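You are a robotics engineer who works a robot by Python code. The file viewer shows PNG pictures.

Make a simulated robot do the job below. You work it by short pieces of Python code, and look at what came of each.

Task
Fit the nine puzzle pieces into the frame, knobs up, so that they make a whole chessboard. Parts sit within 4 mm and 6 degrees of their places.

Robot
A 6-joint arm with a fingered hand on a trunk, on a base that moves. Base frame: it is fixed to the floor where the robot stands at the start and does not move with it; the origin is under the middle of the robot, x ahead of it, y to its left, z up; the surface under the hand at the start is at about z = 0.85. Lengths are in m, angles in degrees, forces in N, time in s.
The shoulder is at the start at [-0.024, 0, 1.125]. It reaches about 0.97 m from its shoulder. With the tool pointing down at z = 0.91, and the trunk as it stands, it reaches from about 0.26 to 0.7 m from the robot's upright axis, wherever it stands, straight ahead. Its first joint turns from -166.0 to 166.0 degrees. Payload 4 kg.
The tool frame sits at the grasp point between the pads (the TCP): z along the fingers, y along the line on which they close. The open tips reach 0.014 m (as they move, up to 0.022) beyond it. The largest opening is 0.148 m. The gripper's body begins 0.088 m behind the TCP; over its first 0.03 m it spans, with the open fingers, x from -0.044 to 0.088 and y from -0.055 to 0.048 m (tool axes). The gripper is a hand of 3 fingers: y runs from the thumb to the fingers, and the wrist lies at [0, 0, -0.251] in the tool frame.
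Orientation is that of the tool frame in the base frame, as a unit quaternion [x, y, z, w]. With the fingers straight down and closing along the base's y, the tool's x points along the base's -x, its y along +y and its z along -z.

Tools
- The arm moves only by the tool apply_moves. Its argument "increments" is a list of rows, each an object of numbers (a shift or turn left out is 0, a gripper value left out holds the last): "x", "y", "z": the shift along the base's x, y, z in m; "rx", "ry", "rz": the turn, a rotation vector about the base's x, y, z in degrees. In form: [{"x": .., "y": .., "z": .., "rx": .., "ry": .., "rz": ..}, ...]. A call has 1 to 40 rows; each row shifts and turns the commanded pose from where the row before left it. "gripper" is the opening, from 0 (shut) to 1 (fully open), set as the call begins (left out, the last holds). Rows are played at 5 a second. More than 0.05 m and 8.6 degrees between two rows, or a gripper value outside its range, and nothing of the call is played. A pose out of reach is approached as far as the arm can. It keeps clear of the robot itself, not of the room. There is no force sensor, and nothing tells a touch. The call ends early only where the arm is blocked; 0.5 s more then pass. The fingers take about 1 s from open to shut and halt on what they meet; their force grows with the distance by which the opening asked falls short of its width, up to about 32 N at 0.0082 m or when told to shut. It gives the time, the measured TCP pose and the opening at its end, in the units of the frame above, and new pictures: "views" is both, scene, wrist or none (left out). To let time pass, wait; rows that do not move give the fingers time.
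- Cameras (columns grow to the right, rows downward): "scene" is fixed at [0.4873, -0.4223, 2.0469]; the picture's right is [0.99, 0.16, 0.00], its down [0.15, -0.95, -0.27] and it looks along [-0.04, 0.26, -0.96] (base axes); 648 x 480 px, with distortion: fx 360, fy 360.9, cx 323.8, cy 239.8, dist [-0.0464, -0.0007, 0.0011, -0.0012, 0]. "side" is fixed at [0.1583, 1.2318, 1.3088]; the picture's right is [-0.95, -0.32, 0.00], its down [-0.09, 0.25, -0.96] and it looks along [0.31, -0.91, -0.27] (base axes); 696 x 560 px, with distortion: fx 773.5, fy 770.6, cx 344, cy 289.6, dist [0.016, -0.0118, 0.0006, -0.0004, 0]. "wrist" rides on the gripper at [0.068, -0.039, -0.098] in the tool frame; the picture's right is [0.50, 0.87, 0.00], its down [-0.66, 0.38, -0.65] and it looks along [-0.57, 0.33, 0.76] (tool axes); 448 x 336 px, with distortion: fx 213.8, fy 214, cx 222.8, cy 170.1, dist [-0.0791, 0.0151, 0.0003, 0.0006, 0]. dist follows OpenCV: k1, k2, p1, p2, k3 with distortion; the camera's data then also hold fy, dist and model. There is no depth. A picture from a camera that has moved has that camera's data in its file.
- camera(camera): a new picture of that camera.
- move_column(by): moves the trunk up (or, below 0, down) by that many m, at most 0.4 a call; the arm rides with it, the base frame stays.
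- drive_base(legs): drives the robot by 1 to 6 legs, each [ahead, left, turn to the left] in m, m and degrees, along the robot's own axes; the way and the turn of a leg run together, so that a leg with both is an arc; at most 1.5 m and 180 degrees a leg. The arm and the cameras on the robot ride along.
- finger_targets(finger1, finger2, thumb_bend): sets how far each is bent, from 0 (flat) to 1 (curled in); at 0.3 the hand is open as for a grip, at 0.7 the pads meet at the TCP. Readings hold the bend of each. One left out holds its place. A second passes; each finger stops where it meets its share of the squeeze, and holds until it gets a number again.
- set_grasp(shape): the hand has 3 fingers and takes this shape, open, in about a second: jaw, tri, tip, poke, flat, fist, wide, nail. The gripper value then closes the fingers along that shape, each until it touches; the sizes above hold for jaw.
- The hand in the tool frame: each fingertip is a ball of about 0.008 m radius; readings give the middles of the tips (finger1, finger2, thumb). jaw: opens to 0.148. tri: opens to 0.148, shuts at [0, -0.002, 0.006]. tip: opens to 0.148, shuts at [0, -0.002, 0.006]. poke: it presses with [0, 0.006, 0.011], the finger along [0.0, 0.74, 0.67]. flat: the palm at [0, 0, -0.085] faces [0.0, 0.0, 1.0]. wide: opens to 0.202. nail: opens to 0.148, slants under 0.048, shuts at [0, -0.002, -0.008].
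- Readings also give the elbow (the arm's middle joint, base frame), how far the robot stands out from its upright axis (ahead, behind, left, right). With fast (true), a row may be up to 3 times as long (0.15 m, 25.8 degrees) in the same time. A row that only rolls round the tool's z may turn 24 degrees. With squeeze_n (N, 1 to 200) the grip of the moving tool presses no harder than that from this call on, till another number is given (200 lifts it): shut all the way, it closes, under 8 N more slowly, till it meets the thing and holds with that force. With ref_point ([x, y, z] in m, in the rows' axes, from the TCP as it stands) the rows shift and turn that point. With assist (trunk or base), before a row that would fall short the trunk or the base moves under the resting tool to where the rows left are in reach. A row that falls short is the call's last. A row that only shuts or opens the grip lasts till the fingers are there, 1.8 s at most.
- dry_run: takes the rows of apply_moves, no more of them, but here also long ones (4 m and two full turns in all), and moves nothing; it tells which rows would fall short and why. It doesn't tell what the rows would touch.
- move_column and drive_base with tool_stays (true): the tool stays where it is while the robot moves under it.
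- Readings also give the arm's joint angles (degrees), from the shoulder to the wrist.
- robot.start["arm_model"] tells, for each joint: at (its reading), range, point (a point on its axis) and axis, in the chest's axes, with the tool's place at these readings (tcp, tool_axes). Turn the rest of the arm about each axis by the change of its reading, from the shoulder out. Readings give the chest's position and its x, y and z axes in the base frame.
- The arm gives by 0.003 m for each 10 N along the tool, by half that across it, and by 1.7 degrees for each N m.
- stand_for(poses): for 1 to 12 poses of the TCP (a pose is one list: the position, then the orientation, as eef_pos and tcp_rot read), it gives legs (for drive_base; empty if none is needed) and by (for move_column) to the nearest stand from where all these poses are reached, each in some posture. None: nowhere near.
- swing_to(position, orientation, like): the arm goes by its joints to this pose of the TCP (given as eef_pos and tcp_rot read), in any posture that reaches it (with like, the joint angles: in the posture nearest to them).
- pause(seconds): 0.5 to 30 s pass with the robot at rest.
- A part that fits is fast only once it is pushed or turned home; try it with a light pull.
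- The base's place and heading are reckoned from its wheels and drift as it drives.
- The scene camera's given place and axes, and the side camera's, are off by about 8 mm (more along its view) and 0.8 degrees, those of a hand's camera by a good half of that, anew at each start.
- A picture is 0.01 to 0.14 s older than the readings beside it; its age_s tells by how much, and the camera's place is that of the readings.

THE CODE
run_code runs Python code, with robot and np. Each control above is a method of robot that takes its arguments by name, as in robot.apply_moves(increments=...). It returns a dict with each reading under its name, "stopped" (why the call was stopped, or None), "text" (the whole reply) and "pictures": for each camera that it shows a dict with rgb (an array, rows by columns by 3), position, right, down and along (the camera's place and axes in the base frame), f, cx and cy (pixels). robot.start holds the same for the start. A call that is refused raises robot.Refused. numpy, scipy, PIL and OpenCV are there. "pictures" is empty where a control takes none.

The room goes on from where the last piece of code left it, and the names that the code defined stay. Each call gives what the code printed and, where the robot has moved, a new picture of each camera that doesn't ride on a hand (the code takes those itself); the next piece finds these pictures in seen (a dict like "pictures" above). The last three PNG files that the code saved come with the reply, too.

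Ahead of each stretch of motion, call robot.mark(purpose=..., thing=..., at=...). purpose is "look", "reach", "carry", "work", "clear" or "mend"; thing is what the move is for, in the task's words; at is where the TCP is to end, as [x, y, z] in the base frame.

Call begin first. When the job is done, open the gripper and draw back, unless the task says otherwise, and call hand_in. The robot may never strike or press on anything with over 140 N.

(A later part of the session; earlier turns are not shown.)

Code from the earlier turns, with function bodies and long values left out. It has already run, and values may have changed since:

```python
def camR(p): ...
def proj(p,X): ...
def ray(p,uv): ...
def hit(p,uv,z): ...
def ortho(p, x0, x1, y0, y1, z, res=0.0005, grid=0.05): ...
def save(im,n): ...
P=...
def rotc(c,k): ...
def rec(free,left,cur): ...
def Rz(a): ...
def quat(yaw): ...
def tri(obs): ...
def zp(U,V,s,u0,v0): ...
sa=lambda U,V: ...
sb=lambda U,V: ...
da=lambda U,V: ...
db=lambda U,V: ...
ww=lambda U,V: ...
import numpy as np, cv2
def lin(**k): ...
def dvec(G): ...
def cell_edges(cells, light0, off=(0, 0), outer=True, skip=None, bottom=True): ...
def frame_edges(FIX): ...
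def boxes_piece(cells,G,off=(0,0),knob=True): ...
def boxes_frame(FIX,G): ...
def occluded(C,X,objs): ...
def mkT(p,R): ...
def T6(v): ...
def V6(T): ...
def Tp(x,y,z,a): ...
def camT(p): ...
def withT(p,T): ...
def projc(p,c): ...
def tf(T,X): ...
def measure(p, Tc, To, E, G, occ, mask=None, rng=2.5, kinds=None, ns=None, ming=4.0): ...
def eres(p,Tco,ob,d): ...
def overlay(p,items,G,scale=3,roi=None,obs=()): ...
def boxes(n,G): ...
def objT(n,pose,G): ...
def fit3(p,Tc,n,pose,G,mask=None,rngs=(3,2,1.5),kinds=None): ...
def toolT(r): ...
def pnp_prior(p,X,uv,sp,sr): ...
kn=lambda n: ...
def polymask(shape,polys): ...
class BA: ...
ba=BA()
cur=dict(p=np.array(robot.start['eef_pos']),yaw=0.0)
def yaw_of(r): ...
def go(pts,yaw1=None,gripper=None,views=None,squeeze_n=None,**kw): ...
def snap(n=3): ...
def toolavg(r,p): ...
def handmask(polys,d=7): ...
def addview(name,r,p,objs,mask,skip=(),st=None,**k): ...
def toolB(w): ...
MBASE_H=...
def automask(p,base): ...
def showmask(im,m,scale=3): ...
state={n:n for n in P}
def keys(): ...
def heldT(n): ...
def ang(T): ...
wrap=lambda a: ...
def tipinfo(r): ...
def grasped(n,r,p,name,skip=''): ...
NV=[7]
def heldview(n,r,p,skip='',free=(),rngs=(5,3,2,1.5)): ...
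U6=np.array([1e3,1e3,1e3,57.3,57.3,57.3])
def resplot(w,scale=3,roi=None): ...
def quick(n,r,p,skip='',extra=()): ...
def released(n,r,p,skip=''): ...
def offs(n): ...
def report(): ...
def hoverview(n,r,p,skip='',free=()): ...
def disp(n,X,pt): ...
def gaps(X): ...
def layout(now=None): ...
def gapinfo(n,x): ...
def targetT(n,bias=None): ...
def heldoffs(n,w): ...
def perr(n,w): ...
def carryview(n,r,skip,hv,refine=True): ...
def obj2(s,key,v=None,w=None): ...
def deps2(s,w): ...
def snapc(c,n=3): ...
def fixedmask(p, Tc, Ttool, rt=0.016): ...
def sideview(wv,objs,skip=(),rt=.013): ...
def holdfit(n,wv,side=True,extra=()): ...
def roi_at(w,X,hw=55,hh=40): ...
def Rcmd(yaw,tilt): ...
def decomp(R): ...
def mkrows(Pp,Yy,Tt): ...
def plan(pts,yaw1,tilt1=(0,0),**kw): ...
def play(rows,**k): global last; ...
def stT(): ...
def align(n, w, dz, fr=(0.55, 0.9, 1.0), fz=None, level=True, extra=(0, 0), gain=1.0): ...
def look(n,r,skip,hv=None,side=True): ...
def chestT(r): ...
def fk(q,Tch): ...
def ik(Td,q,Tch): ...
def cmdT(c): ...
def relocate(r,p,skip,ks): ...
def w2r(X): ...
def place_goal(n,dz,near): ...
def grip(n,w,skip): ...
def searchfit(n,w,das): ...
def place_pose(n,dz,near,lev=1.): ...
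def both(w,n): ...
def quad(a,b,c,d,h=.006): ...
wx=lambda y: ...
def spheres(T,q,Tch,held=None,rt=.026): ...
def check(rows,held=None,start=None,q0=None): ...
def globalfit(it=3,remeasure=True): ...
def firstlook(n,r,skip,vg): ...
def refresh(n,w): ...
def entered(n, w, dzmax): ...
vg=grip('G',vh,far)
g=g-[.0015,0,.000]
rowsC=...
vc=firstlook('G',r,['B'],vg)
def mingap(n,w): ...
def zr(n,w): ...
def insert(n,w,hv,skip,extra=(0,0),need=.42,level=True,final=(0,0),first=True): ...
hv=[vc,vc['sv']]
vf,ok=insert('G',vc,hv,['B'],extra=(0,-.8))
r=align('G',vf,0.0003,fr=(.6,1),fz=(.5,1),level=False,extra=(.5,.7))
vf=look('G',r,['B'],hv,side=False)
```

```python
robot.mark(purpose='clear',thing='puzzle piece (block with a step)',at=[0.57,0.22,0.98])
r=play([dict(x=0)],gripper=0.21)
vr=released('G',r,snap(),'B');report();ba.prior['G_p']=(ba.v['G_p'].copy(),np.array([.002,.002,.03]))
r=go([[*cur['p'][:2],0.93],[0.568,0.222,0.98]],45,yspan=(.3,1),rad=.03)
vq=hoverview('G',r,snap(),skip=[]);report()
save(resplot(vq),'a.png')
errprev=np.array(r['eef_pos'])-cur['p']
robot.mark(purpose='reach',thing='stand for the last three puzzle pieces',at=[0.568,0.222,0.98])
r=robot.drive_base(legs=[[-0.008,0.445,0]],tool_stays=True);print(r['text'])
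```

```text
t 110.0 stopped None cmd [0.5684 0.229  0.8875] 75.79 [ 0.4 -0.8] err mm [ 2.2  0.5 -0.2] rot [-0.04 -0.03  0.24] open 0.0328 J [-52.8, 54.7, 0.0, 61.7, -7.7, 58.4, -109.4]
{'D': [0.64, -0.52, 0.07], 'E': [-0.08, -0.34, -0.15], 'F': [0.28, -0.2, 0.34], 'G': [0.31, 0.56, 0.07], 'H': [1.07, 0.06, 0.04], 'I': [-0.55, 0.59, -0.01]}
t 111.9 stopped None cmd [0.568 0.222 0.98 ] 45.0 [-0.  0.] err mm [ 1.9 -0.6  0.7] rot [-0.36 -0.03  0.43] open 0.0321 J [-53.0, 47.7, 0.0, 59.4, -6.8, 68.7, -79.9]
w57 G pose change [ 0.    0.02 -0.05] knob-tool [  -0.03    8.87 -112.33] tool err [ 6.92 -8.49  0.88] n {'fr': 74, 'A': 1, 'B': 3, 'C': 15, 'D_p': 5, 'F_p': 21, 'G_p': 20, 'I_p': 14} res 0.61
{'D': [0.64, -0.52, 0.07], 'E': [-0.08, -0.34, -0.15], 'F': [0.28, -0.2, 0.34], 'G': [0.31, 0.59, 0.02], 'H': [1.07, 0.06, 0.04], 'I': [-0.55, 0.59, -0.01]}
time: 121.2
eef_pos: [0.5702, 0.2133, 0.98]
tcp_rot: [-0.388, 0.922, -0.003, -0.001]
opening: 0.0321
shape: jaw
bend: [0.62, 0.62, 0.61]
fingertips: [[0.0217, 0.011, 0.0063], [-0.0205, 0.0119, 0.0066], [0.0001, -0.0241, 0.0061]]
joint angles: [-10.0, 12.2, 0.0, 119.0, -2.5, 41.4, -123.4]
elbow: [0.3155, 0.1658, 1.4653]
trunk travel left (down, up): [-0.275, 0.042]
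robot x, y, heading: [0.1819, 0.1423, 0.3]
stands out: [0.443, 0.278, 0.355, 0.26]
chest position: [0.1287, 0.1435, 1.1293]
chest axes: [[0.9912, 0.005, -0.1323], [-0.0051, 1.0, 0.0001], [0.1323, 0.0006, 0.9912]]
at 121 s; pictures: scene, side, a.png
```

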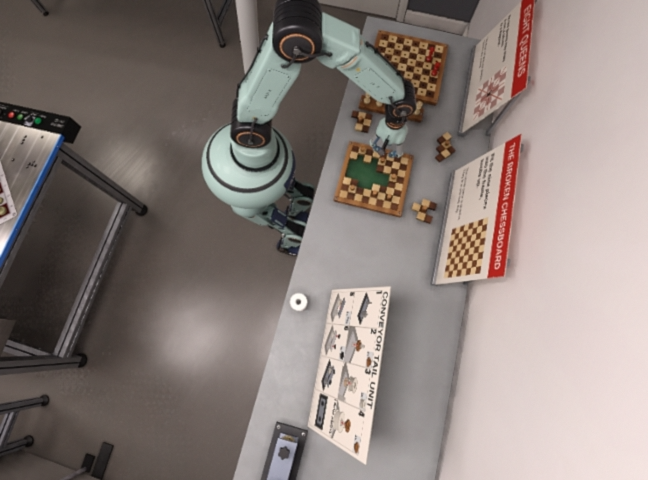

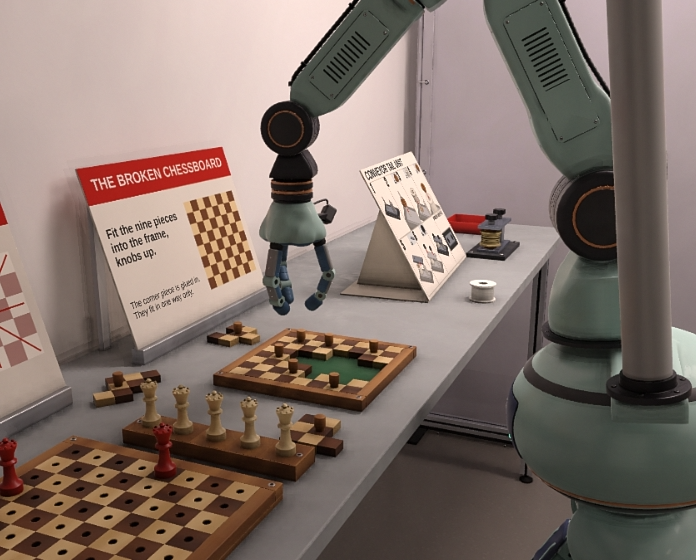

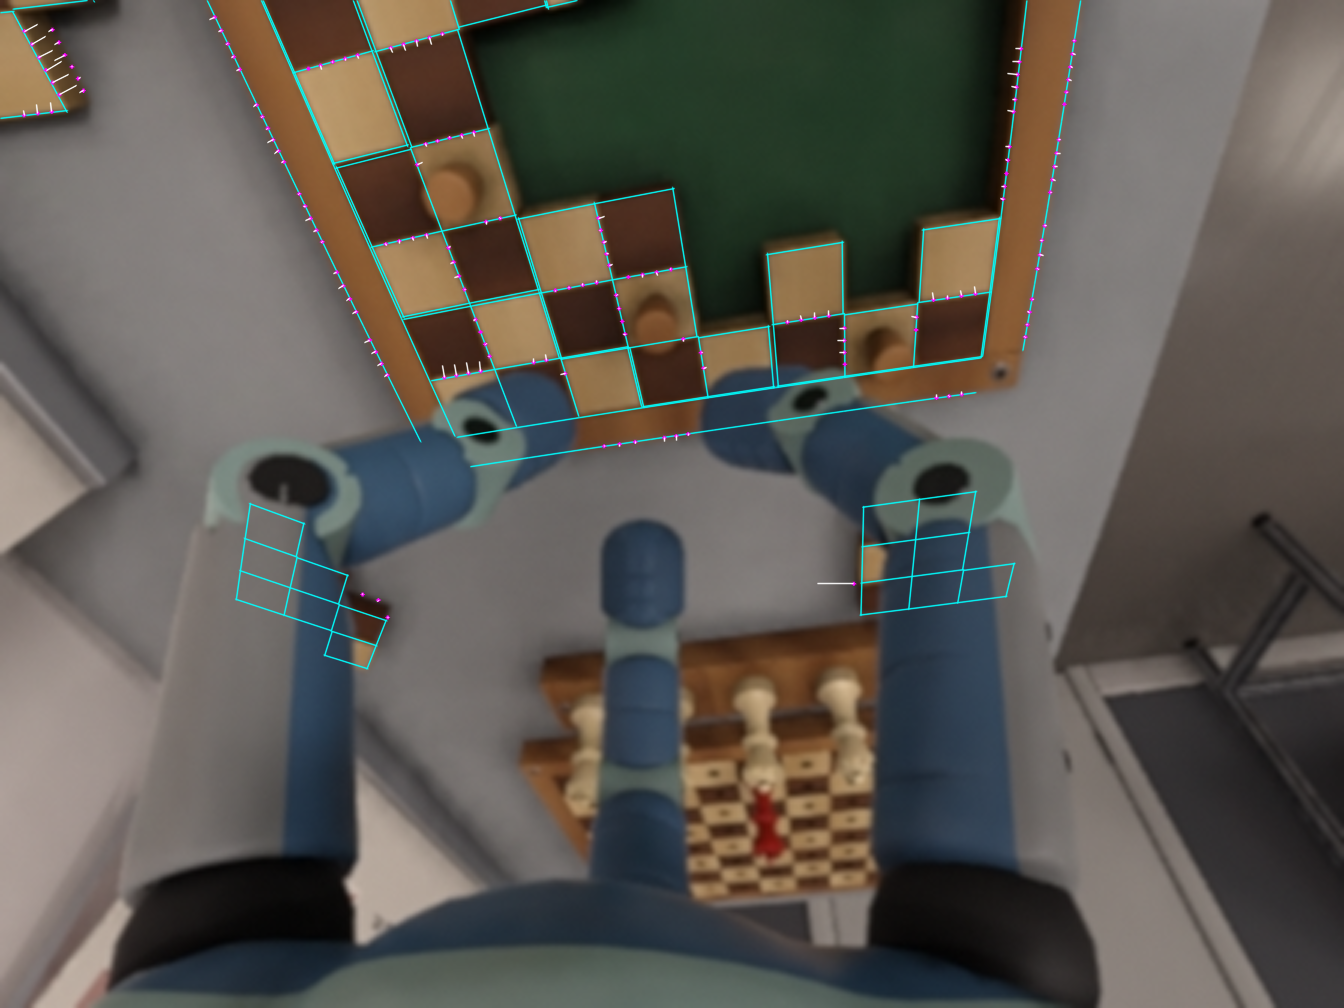

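```python
chest=r;last=r
ST='st3';ba.add(ST,ba.v['st2'].copy(),sg=np.array([.02,.02,.001,.03]))
cur.update(p=np.array(r['eef_pos'])-[.001,0,.0007],yaw=45+wrap(yaw_of(r)-45)-.3,tilt=np.zeros(2));print(cur)
vl=relocate(r,snap(),[],['F_p','G_p','I_p','C'])
pk=['fr']+[k for k in state.values() if k.endswith('_p')]
sv3=sideview(vl,pk,rt=.024);sv3['sg']=1.5;ba.meas(sv3,1.5)
globalfit();report();ba.show(['c','h','a','fr','st3'])
GOAL=layout();print({n:GOAL[n].round(2).tolist() for n in 'ABC'})
save(resplot(vl),'w.png')
t=w2r([*ba.v['B'][:2],0.915])
rowsB,Pp,Yy=plan([[t[0]-.03,t[1]-.01,0.965],[t[0],t[1],0.945],t],30,yspan=(.0,.8),rad=.04)
check(rowsB);print(robot.dry_run(increments=rowsB)['text'])
check([dict(x=0)],start=dict(p=t-[0,0,.034],yaw=30,tilt=np.zeros(2)))
```

```text
{'p': array([0.5692, 0.2133, 0.9793]), 'yaw': np.float64(45.344513587253076), 'tilt': array([0., 0.])}
(np.int64(54), array([ 0.0001623 , -0.00141639,  0.00025261, -0.00349631]))
st3 [ 3.41  2.93 -0.01 -6.  ] +- [0.8  1.25 0.57 1.78]
w58 [-0.01  0.01  0.13  0.68 -2.39  0.05] +- [0.7  0.7  0.57 0.67 0.92 1.74]
{'fr': 74, 'A': 1, 'B': 3, 'C': 15, 'D_p': 5, 'F_p': 21, 'G_p': 20, 'I_p': 14} 0.60625819623453
{'D': [0.37, -0.5, 0.01], 'E': [-0.45, -0.3, -0.12], 'F': [0.26, 0.09, 0.06], 'G': [0.34, 0.74, 0.04], 'H': [0.81, 0.02, -0.03], 'I': [-0.54, 0.68, 0.0]}
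c [0.48] +- [0.02]
h [11.25] +- [0.07]
a [104.74] +- [0.05]
fr [556.13 158.21 -81.67] +- [0.17 0.16 0.66]
st3 [ 3.28  3.4  -0.07 -5.91] +- [0.84 1.29 0.58 1.83]
{'A': [0.22, 0.36, 0.17], 'B': [0.02, 0.05, 0.06], 'C': [-0.13, 0.4, 0.35]}
10 rows {'BC': (0.06, 'finger', 9), 'Qsign': (0.034, 'finger', 9)} J3 min 56.8 J6 -123.0 -102.0
every row is in reach
fingertips at the last pose, as now bent (base frame): [[0.775, 0.339, 0.91], [0.81, 0.361, 0.91], [0.81, 0.32, 0.91]]
1 rows {'BC': (0.055, 'finger', 0), 'Qsign': (0.023, 'finger', 0), 'queens': (0.098, 'finger', 0)} J3 min 57.6 J6 -102.0 -102.0
at 121 s; pictures: scene, side, w.png
```

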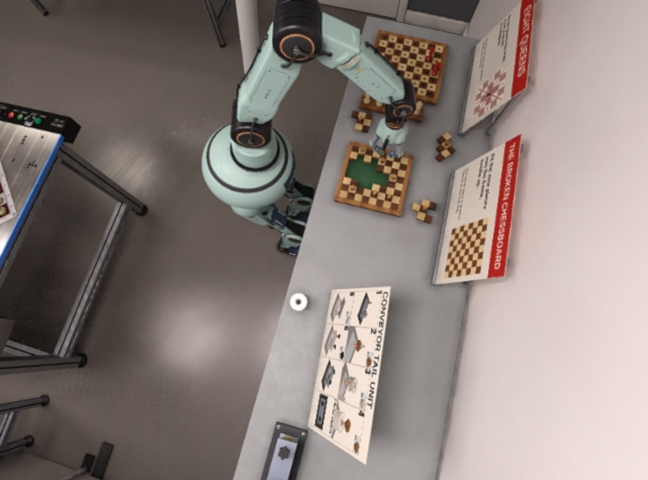

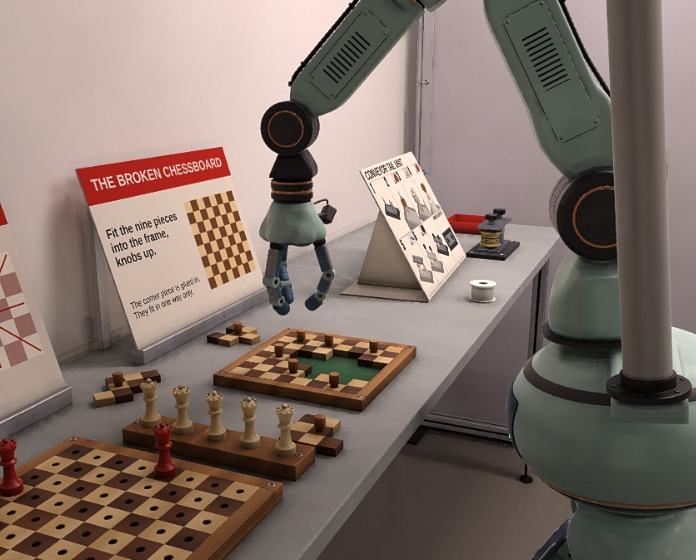

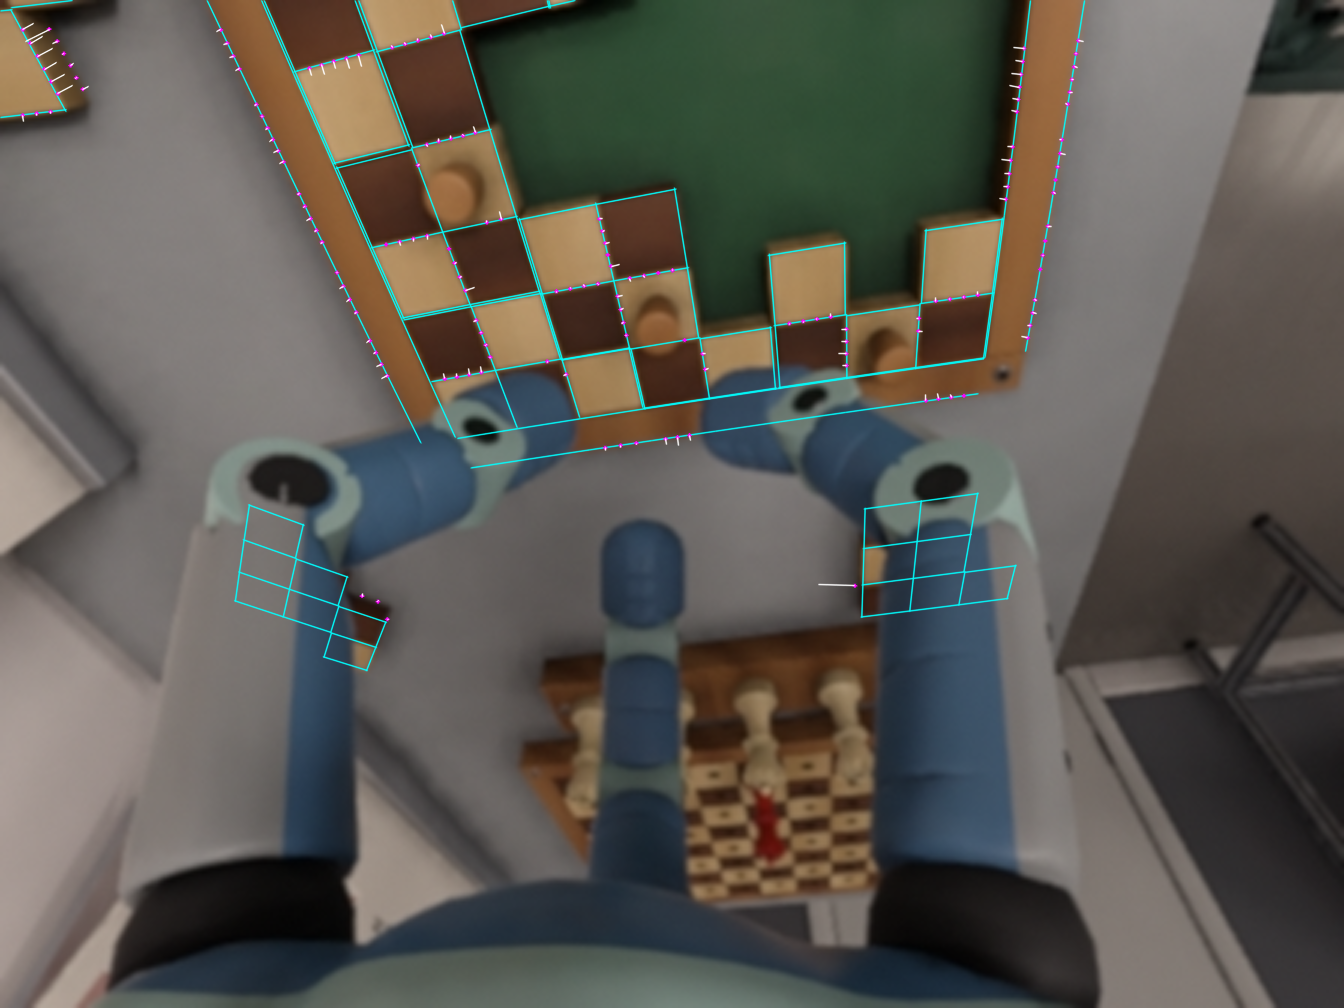

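```python
rowsB,Pp,Yy=plan([[t[0]-.03,t[1]-.01,0.965],[t[0],t[1],0.945],t],50,yspan=(.0,.8),rad=.04)
check(rowsB);dr=robot.dry_run(increments=rowsB)['text'];assert 'every row' in dr
check([dict(x=0)],start=dict(p=t-[0,0,.034],yaw=50,tilt=np.zeros(2)))
robot.mark(purpose='reach',thing='puzzle piece (zigzag) by its knob',at=[float(t[0]),float(t[1]),0.881])
r=play(rowsB)
far=['A','C']+pk
vh=hoverview('B',r,snap(),skip=far)
save(resplot(vh),'a.png')
assert len(vh['obs']['B']['q'])>35
vg=grip('B',vh,far)
save(resplot(vg),'w.png')
print(gapinfo('B',GOAL['B']))
g,yw,tl=place_pose('B',0.024,50-141);print(g,yw,tl)
rowsC,Pp,Yy=plan([[*cur['p'][:2],0.945],[g[0],g[1],0.95],g],yw,tl,yspan=(.15,.9),rad=.035,wmax=8.2)
check(rowsC,'B');print(robot.dry_run(increments=rowsC)['text'])
```

```text
10 rows {'BC': (0.067, 'finger', 9), 'Qsign': (0.046, 'finger', 9), 'queens': (0.097, 'finger', 5)} J3 min 56.8 J6 -124.0 -121.0
1 rows {'BC': (0.062, 'camera', 0), 'Qsign': (0.035, 'finger', 0), 'queens': (0.099, 'hand', 0)} J3 min 57.6 J6 -122.0 -122.0
t 123.6 stopped None cmd [0.7966 0.3396 0.9151] 50.0 [ 0. -0.] err mm [ 0.3 -0.   4.8] rot [-0.47 -0.35  0.16] open 0.0321 J [-17.3, 51.8, 0.0, 56.7, -3.0, 64.2, -121.4]
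w59 B pose change [-0.01 -0.01 -0.36] knob-tool [ -0.6    0.31 -58.19] tool err [ 5.87 -1.64  3.8 ] n {'B': 88} res 1.45
t 124.5 stopped None cmd [0.7964 0.3395 0.8761] 50.0 [ 0. -0.] err mm [3.8 1.4 0.2] rot [-0.47 -0.35  0.16] open 0.0321 J [-17.1, 55.3, 0.0, 56.7, -3.1, 60.6, -121.3]
t 125.6 stopped None cmd [0.7964 0.3395 0.8761] 50.0 [ 0. -0.] err mm [3.8 1.3 0.2] rot [-0.37 -0.3   0.05] open 0.0147 J [-17.1, 55.3, 0.0, 56.8, -3.1, 60.5, -121.3]
tips r [13.5 11.8 14. ] centre [ 1.  -0.8] R 13.2 [0.67, 0.69, 0.66]
w60 in hand [ 0.75 -0.2  16.51 -0.43 -0.25 -2.75] +- [0.13 0.08 0.21 0.18 0.31 0.06] turn by grip 1.53 {'B_h': 41}
{'-x': (0.96, 'W'), '-y': (1.23, 'E'), '+y': (1.65, 'I')}
[0.48646    0.14925827 0.9073181 ] -91.53780163529538 [0.26171508 0.42483271]
23 rows {'BC': (0.053, 'piece', 0), 'Qsign': (0.034, 'piece', 0), 'queens': (0.095, 'piece', 4)} J3 min 57.3 J6 -122.0 2.0
every row is in reach
fingertips at the last pose, as now bent (base frame): [[0.495, 0.163, 0.904], [0.494, 0.14, 0.904], [0.474, 0.151, 0.904]]
at 126 s; pictures: scene, side, a.png, w.png
```

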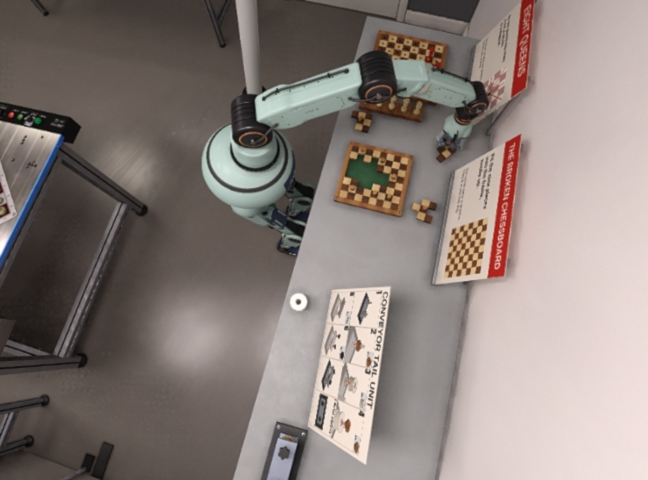

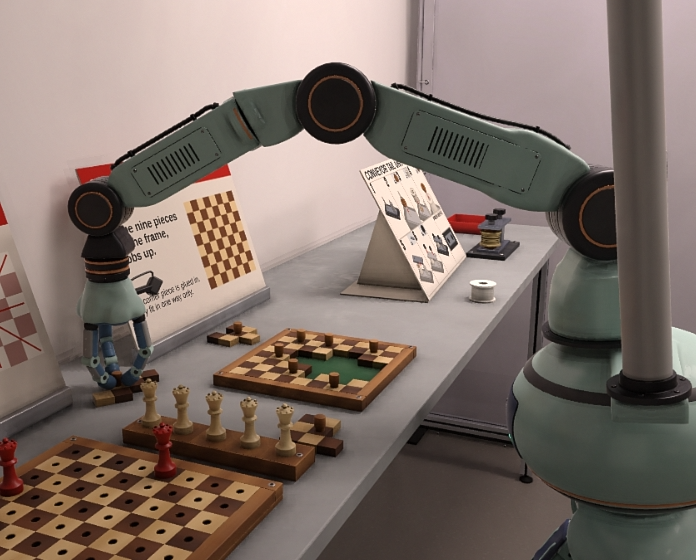

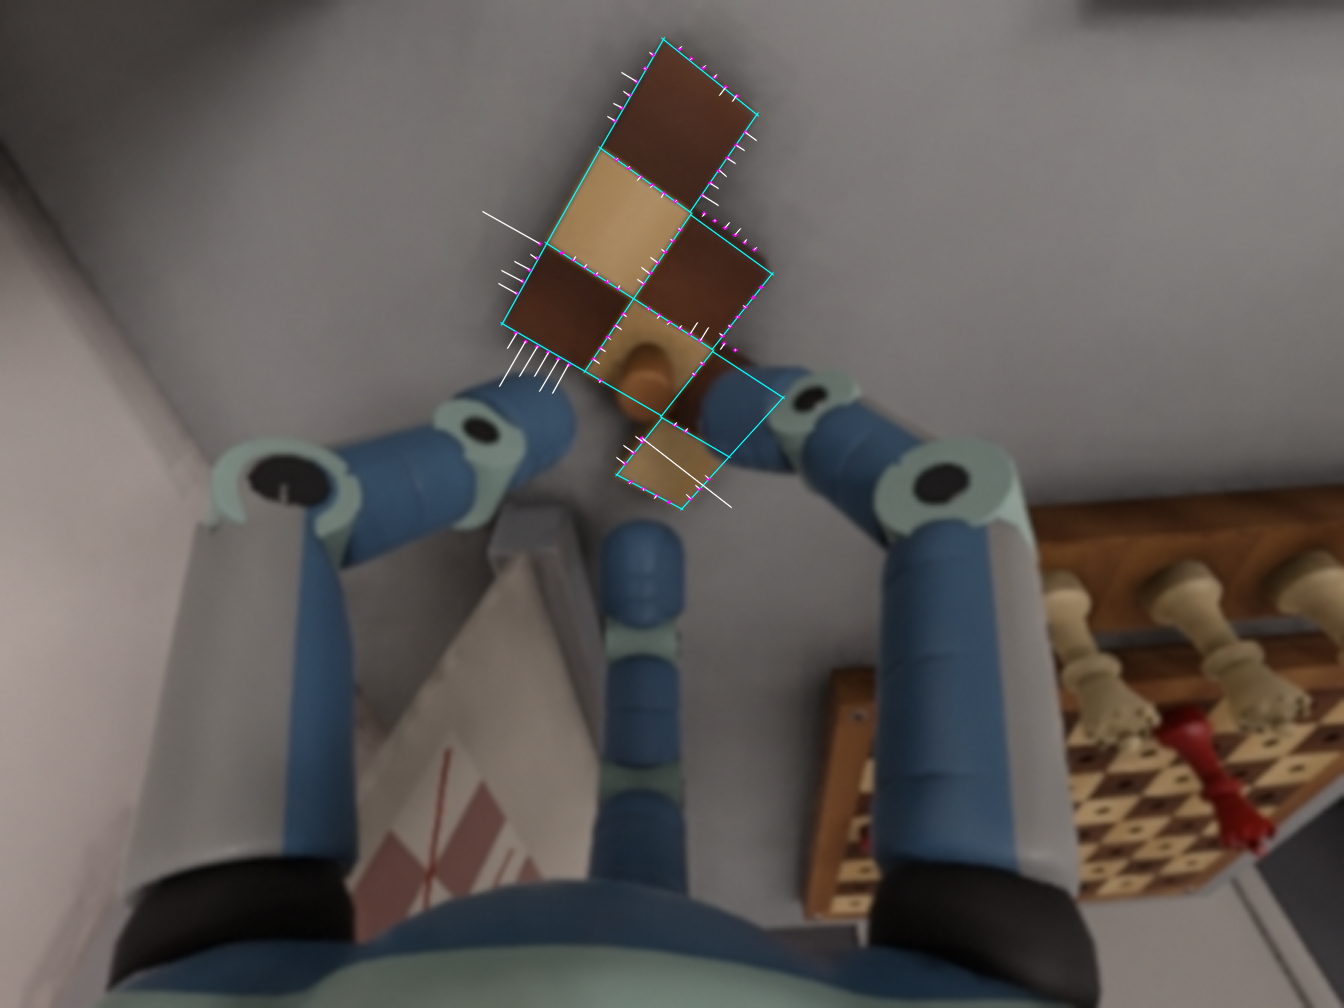

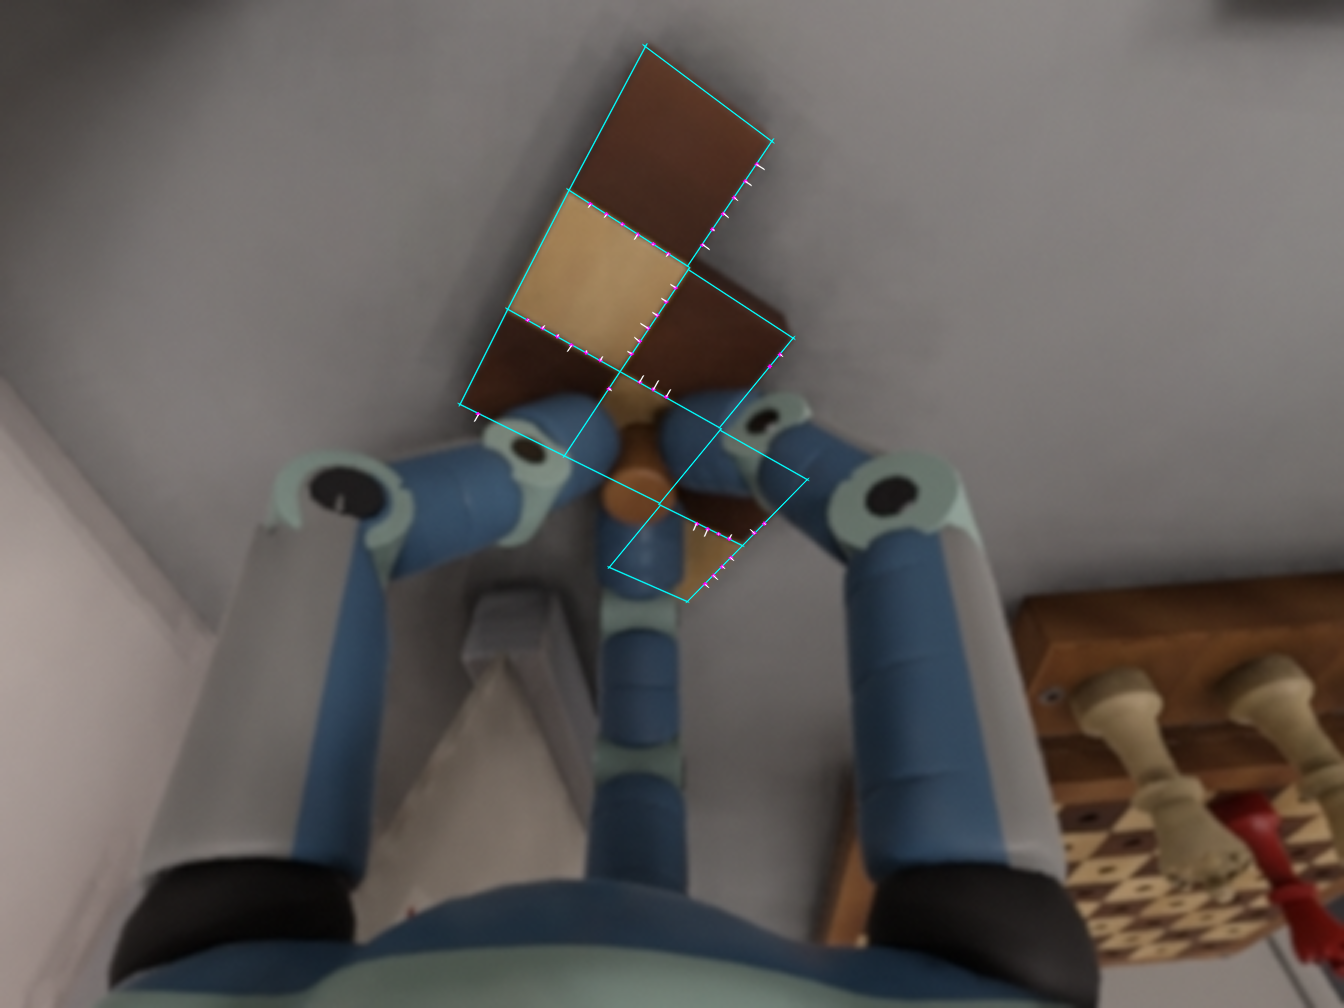

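```python
robot.mark(purpose='carry',thing='puzzle piece (zigzag) to its place in the frame',at=[float(g[0]),float(g[1]),float(g[2]-.024)])
r=play([dict(z=.002),dict(z=.002),dict(z=.003),dict(z=.005),dict(z=.006)]);tipinfo(r)
vg['skip'].append('B_h');vg['obs'].pop('B_h')
name='w%d'%NV[0];NV[0]+=1;p=snap()
ba.prior['B_h']=(np.r_[0,.0005,.016,0,0,ba.v['B_h'][5]],np.array([.0008,.001,.0015,.02,.02,.08]))
vg=addview(name,r,p,keys(),automask(p,MBASE_H),skip=far,st=ST);searchfit('B',vg,(0,-3,3,-6,6))
print((ba.v['B_h']*U6).round(2),len(vg['obs']['B_h']['q']))
save(resplot(vg),'w.png')
```

```text
t 127.1 stopped None cmd [0.7964 0.3395 0.8941] 50.0 [ 0. -0.] err mm [1.2 0.4 0.4] rot [-0.37 -0.3   0.05] open 0.014 J [-17.2, 53.6, 0.0, 57.1, -3.1, 61.8, -121.3]
tips r [11.6 11.7 12.8] centre [-0.  -0.8] R 12.0 [0.68, 0.69, 0.66]
[ 0.74 -0.4  15.96 -0.51 -1.21 -3.77] 42
at 127 s; pictures: scene, side, w.png
```

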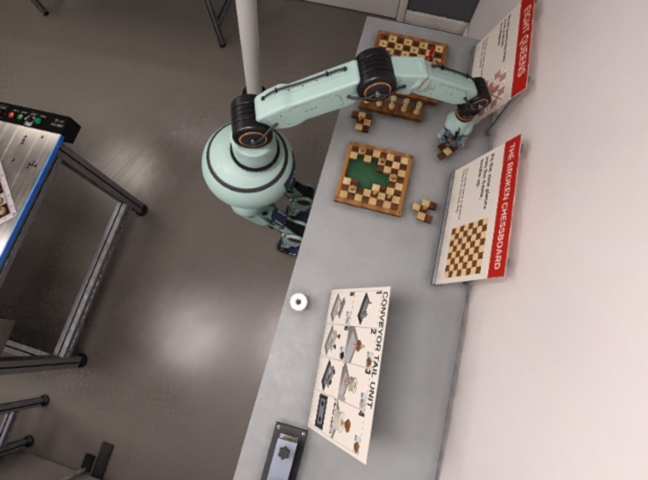

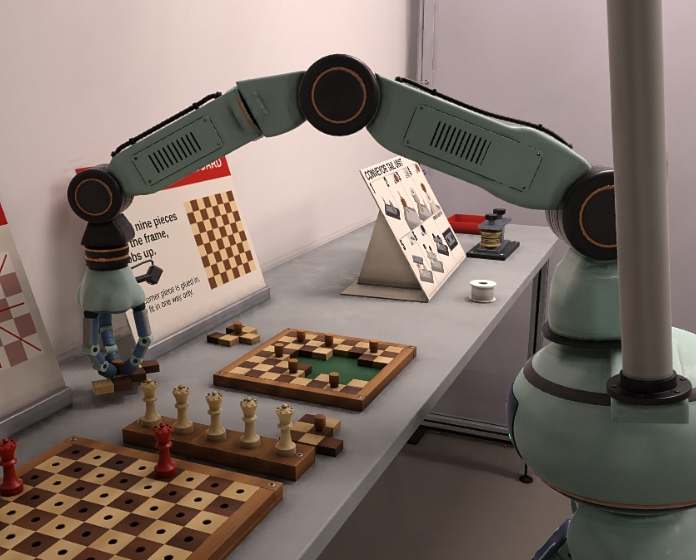

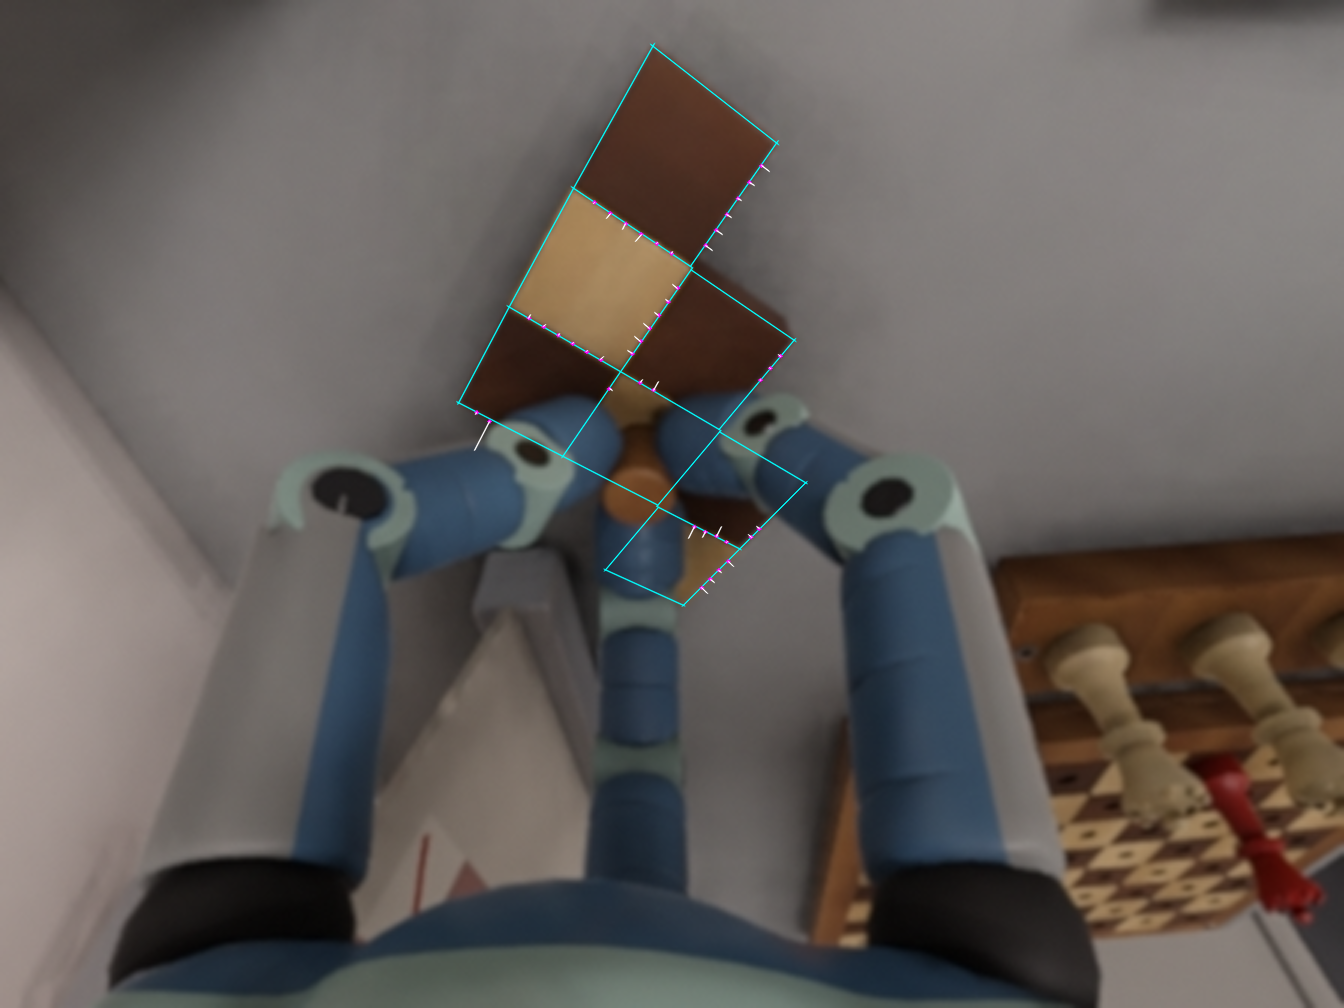

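```python
g,yw,tl=place_pose('B',0.024,50-141)
rowsC,Pp,Yy=plan([[*cur['p'][:2],0.945],[g[0],g[1],0.95],g],yw,tl,yspan=(.1,.89),rad=.035,wmax=8.2)
check(rowsC,'B');dr=robot.dry_run(increments=rowsC)['text'];assert 'every row' in dr
r=play(rowsC+[dict(x=0)]);tipinfo(r)
vc=firstlook('B',r,[],vg);refresh('B',vc);both(vc,'B')
```

```text
22 rows {'BC': (0.056, 'piece', 0), 'Qsign': (0.038, 'piece', 0), 'queens': (0.095, 'piece', 3)} J3 min 57.4 J6 -122.0 -1.0
t 132.0 stopped None cmd [0.4867 0.149  0.9068] -90.51 [1.2 0.5] err mm [ 1.4 -0.3  1.6] rot [0.33 0.54 0.19] open 0.0141 J [0.5, 12.6, 0.0, 137.0, 3.9, 23.9, -3.5]
tips r [11.6 10.3 12.8] centre [ 0.7 -1.2] R 11.6 [0.68, 0.7, 0.66]
w62 in hand [ 0.7  -0.52 16.48 -2.05 -1.03 -2.41] at grip [ 0.74 -0.4  15.96 -0.51 -1.21 -3.77] {'fr': 94, 'B_h': 45, 'C': 14, 'D_p': 6, 'E_p': 1, 'F_p': 12, 'G_p': 27, 'H_p': 10, 'I_p': 7} view [-0.65 -0.89 -0.44  0.02 -0.09 -0.02] sd [0.05 0.03 0.05 0.02 0.02 0.02]
   grip picture residual 0.67 dropped
   with side [ 0.88 -0.6  16.13 -1.99 -0.64 -2.44] +- [0.06 0.05 0.1  0.19 0.21 0.07] {'fr': 48, 'B_h': 12, 'D_p': 5, 'E_p': 4, 'F_p': 8, 'G_p': 5, 'H_p': 3, 'I_p': 6}
B err mm [ 0.52  0.27 25.85] yaw 1.59 tilt [-0.91 -0.79] z range 25.1 26.6 gaps {'-x': (-0.34, 'W'), '-y': (0.46, 'E'), '+y': (1.69, 'I')}
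{'D': [0.37, -0.5, 0.01], 'E': [-0.47, -0.29, -0.08], 'F': [0.26, 0.09, 0.06], 'G': [0.34, 0.75, 0.01], 'H': [0.86, -0.03, -0.13], 'I': [-0.54, 0.67, -0.03]}
goal [0.02 0.05 0.06] {'-x': (0.95, 'W'), '-y': (1.24, 'E'), '+y': (1.64, 'I')}
B err mm [ 0.53  0.24 25.85] yaw 1.59 tilt [-0.91 -0.78] z range 25.1 26.6 gaps {'-x': (-0.34, 'W'), '-y': (0.45, 'E'), '+y': (1.71, 'I')}
at 132 s; pictures: scene, side, w.png, a.png
```

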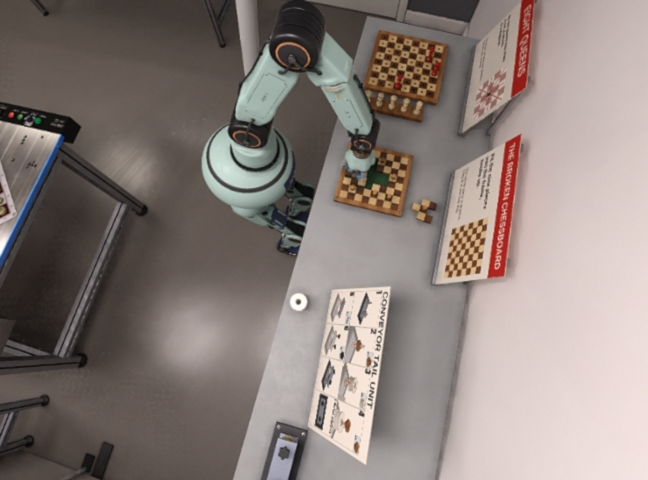

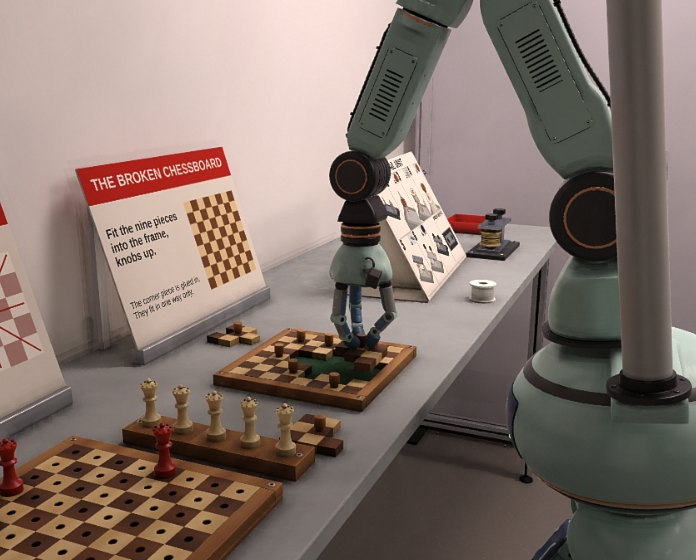

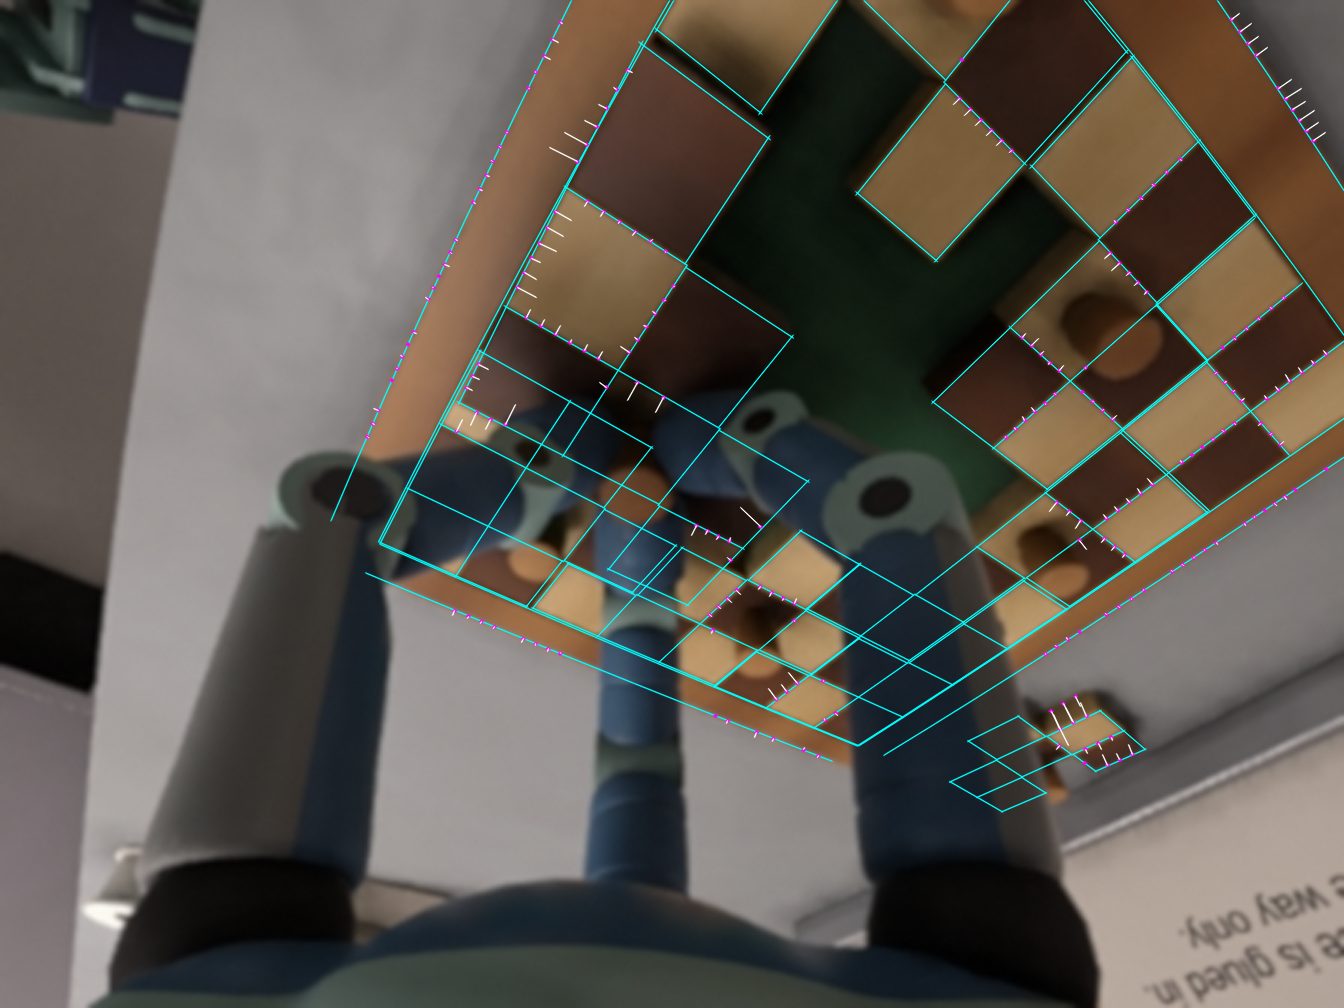

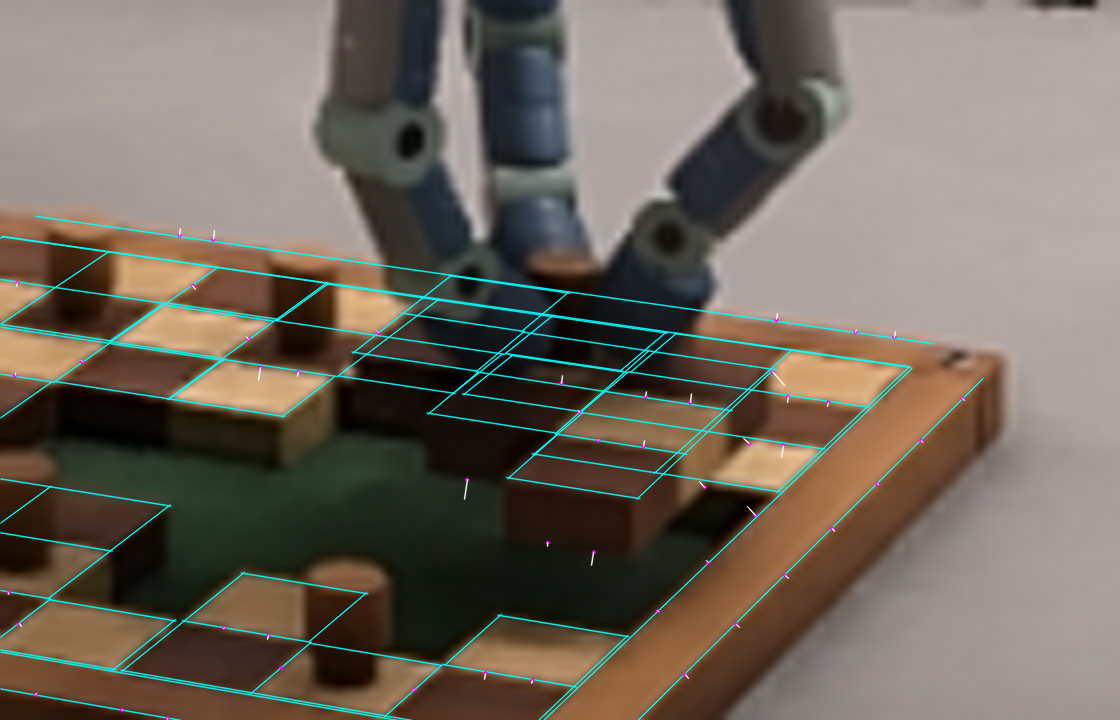

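```python
hv=[vc,vc['sv']]
vf,ok=insert('B',vc,hv,[],extra=(1.2,.1),need=.55,final=(-.7,-.4));print(ok)
save(resplot(vf),'w.png')
```

```text
move mm [  0.92   0.14 -11.35] turn [-0.77  0.91 -1.59]
t 133.0 stopped None cmd [0.4876 0.1491 0.8954] -92.11 [0.5 1.4] err mm [2.  1.8 0.9] rot [0.14 0.3  0.65] open 0.0139 J [-0.5, 15.0, 0.0, 136.4, 1.3, 22.6, 1.1]
w63 in hand (this view) [ 0.63 -0.79 16.34 -1.6  -1.23 -3.04] {'fr': 80, 'B_h': 39, 'C': 13, 'D_p': 5, 'E_p': 2, 'F_p': 15, 'G_p': 27, 'H_p': 10, 'I_p': 7} tool err [5.33 1.77 0.98] sd [0.04 0.03 0.05 0.02 0.02 0.02]
   with side [ 0.85 -0.75 16.14 -1.65 -0.61 -2.76] +- [0.04 0.03 0.07 0.13 0.15 0.05] {'fr': 47, 'B_h': 9, 'D_p': 5, 'E_p': 5, 'F_p': 8, 'G_p': 5, 'H_p': 3, 'I_p': 6}
B err mm [ 1.4   1.29 13.57] yaw -0.04 tilt [0.11 0.15] z range 13.4 13.7 gaps {'-x': (2.29, 'W'), '-y': (2.67, 'E'), '+y': (0.23, 'I')}
  move mm [-0.15 -0.95 -1.04] turn [-0.    0.    0.04]
t 133.5 stopped None cmd [0.4875 0.1482 0.8944] -92.07 [0.5 1.4] err mm [0.7 2.  3.1] rot [0.14 0.3  0.61] open 0.014 J [-0.3, 15.0, 0.0, 136.4, 1.4, 22.6, 0.9]
w64 in hand (this view) [ 0.6  -0.85 16.28 -1.69 -1.2  -3.13] {'fr': 78, 'B_h': 40, 'C': 14, 'D_p': 5, 'E_p': 2, 'F_p': 15, 'G_p': 27, 'H_p': 10, 'I_p': 7} tool err [5.41 1.95 1.85] sd [0.04 0.03 0.05 0.02 0.02 0.02]
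   with side [ 0.79 -0.8  16.14 -1.68 -0.76 -2.9 ] +- [0.04 0.03 0.06 0.11 0.13 0.05] {'fr': 47, 'B_h': 10, 'D_p': 5, 'E_p': 5, 'F_p': 8, 'G_p': 5, 'H_p': 3, 'I_p': 6}
B err mm [ 1.28  0.45 13.37] yaw -0.21 tilt [0.06 0.3 ] z range 13.0 13.6 gaps {'-x': (2.23, 'W'), '-y': (1.85, 'E'), '+y': (0.99, 'I')}
  move mm [-0.04 -0.17 -5.57] turn [-0.   -0.    0.21]
t 134.4 stopped None cmd [0.4874 0.148  0.8888] -91.86 [0.5 1.4] err mm [2.1 1.7 1.4] rot [0.14 0.3  0.4 ] open 0.014 J [-0.3, 16.1, 0.0, 136.3, 1.5, 21.7, 0.9]
w65 in hand (this view) [ 0.72 -0.92 16.04 -1.78 -0.87 -3.14] {'fr': 72, 'B_h': 40, 'C': 14, 'D_p': 5, 'E_p': 4, 'F_p': 15, 'G_p': 28, 'H_p': 10, 'I_p': 7} tool err [6.12 1.78 1.69] sd [0.04 0.03 0.04 0.02 0.02 0.02]
   with side [ 0.79 -0.82 16.09 -1.72 -0.73 -2.92] +- [0.04 0.03 0.06 0.11 0.13 0.05] {'fr': 47, 'B_h': 10, 'D_p': 5, 'E_p': 5, 'F_p': 8, 'G_p': 5, 'H_p': 3, 'I_p': 6}
B err mm [1.93 0.13 7.68] yaw -0.23 tilt [0.06 0.25] z range 7.4 7.8 gaps {'-x': (2.89, 'W'), '-y': (1.56, 'E'), '+y': (1.24, 'I')}
   shift in hand [-0.08 -0.1  -0.04 -0.14 -0.08 -0.22]
B err mm [1.85 0.04 7.72] yaw -0.45 tilt [-0.08  0.34] z range 7.3 8.0 gaps {'-x': (2.77, 'W'), '-y': (1.32, 'E'), '+y': (1.18, 'I')}
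  move mm [-2.1  -0.43 -7.28] turn [0.   0.   0.23]
t 135.5 stopped None cmd [0.4853 0.1476 0.8815] -91.63 [0.5 1.4] err mm [1.9 1.2 3. ] rot [0.14 0.3  0.17] open 0.0146 J [-0.3, 16.9, 0.0, 136.9, 1.6, 20.3, 0.7]
w66 in hand (this view) [ 0.29 -0.56 16.85 -1.58 -2.08 -2.79] {'fr': 67, 'B_h': 38, 'C': 15, 'D_p': 3, 'E_p': 8, 'F_p': 16, 'G_p': 28, 'H_p': 10, 'I_p': 7} tool err [5.85 1.86 2.46] sd [0.03 0.02 0.04 0.02 0.02 0.02]
   with side [ 0.76 -0.73 16.17 -1.71 -0.83 -2.77] +- [0.04 0.03 0.07 0.11 0.13 0.05] {'fr': 47, 'B_h': 10, 'D_p': 5, 'E_p': 5, 'F_p': 8, 'G_p': 5, 'H_p': 3, 'I_p': 6}
B err mm [-0.32 -0.26  1.09] yaw -0.06 tilt [-0.01  0.33] z range 0.7 1.3 gaps {'-x': (0.72, 'W'), '-y': (1.0, 'E'), '+y': (1.91, 'I')}
   shift in hand [ 1.22 -0.77 -2.24 -0.75  3.18  0.05]
B err mm [-0.87  1.4   3.37] yaw -0.04 tilt [-0.87 -2.82] z range 1.6 6.5 gaps {'-x': (0.02, 'W'), '-y': (2.6, 'E'), '+y': (0.3, 'I')}
False
at 135 s; pictures: scene, side, w.png
```

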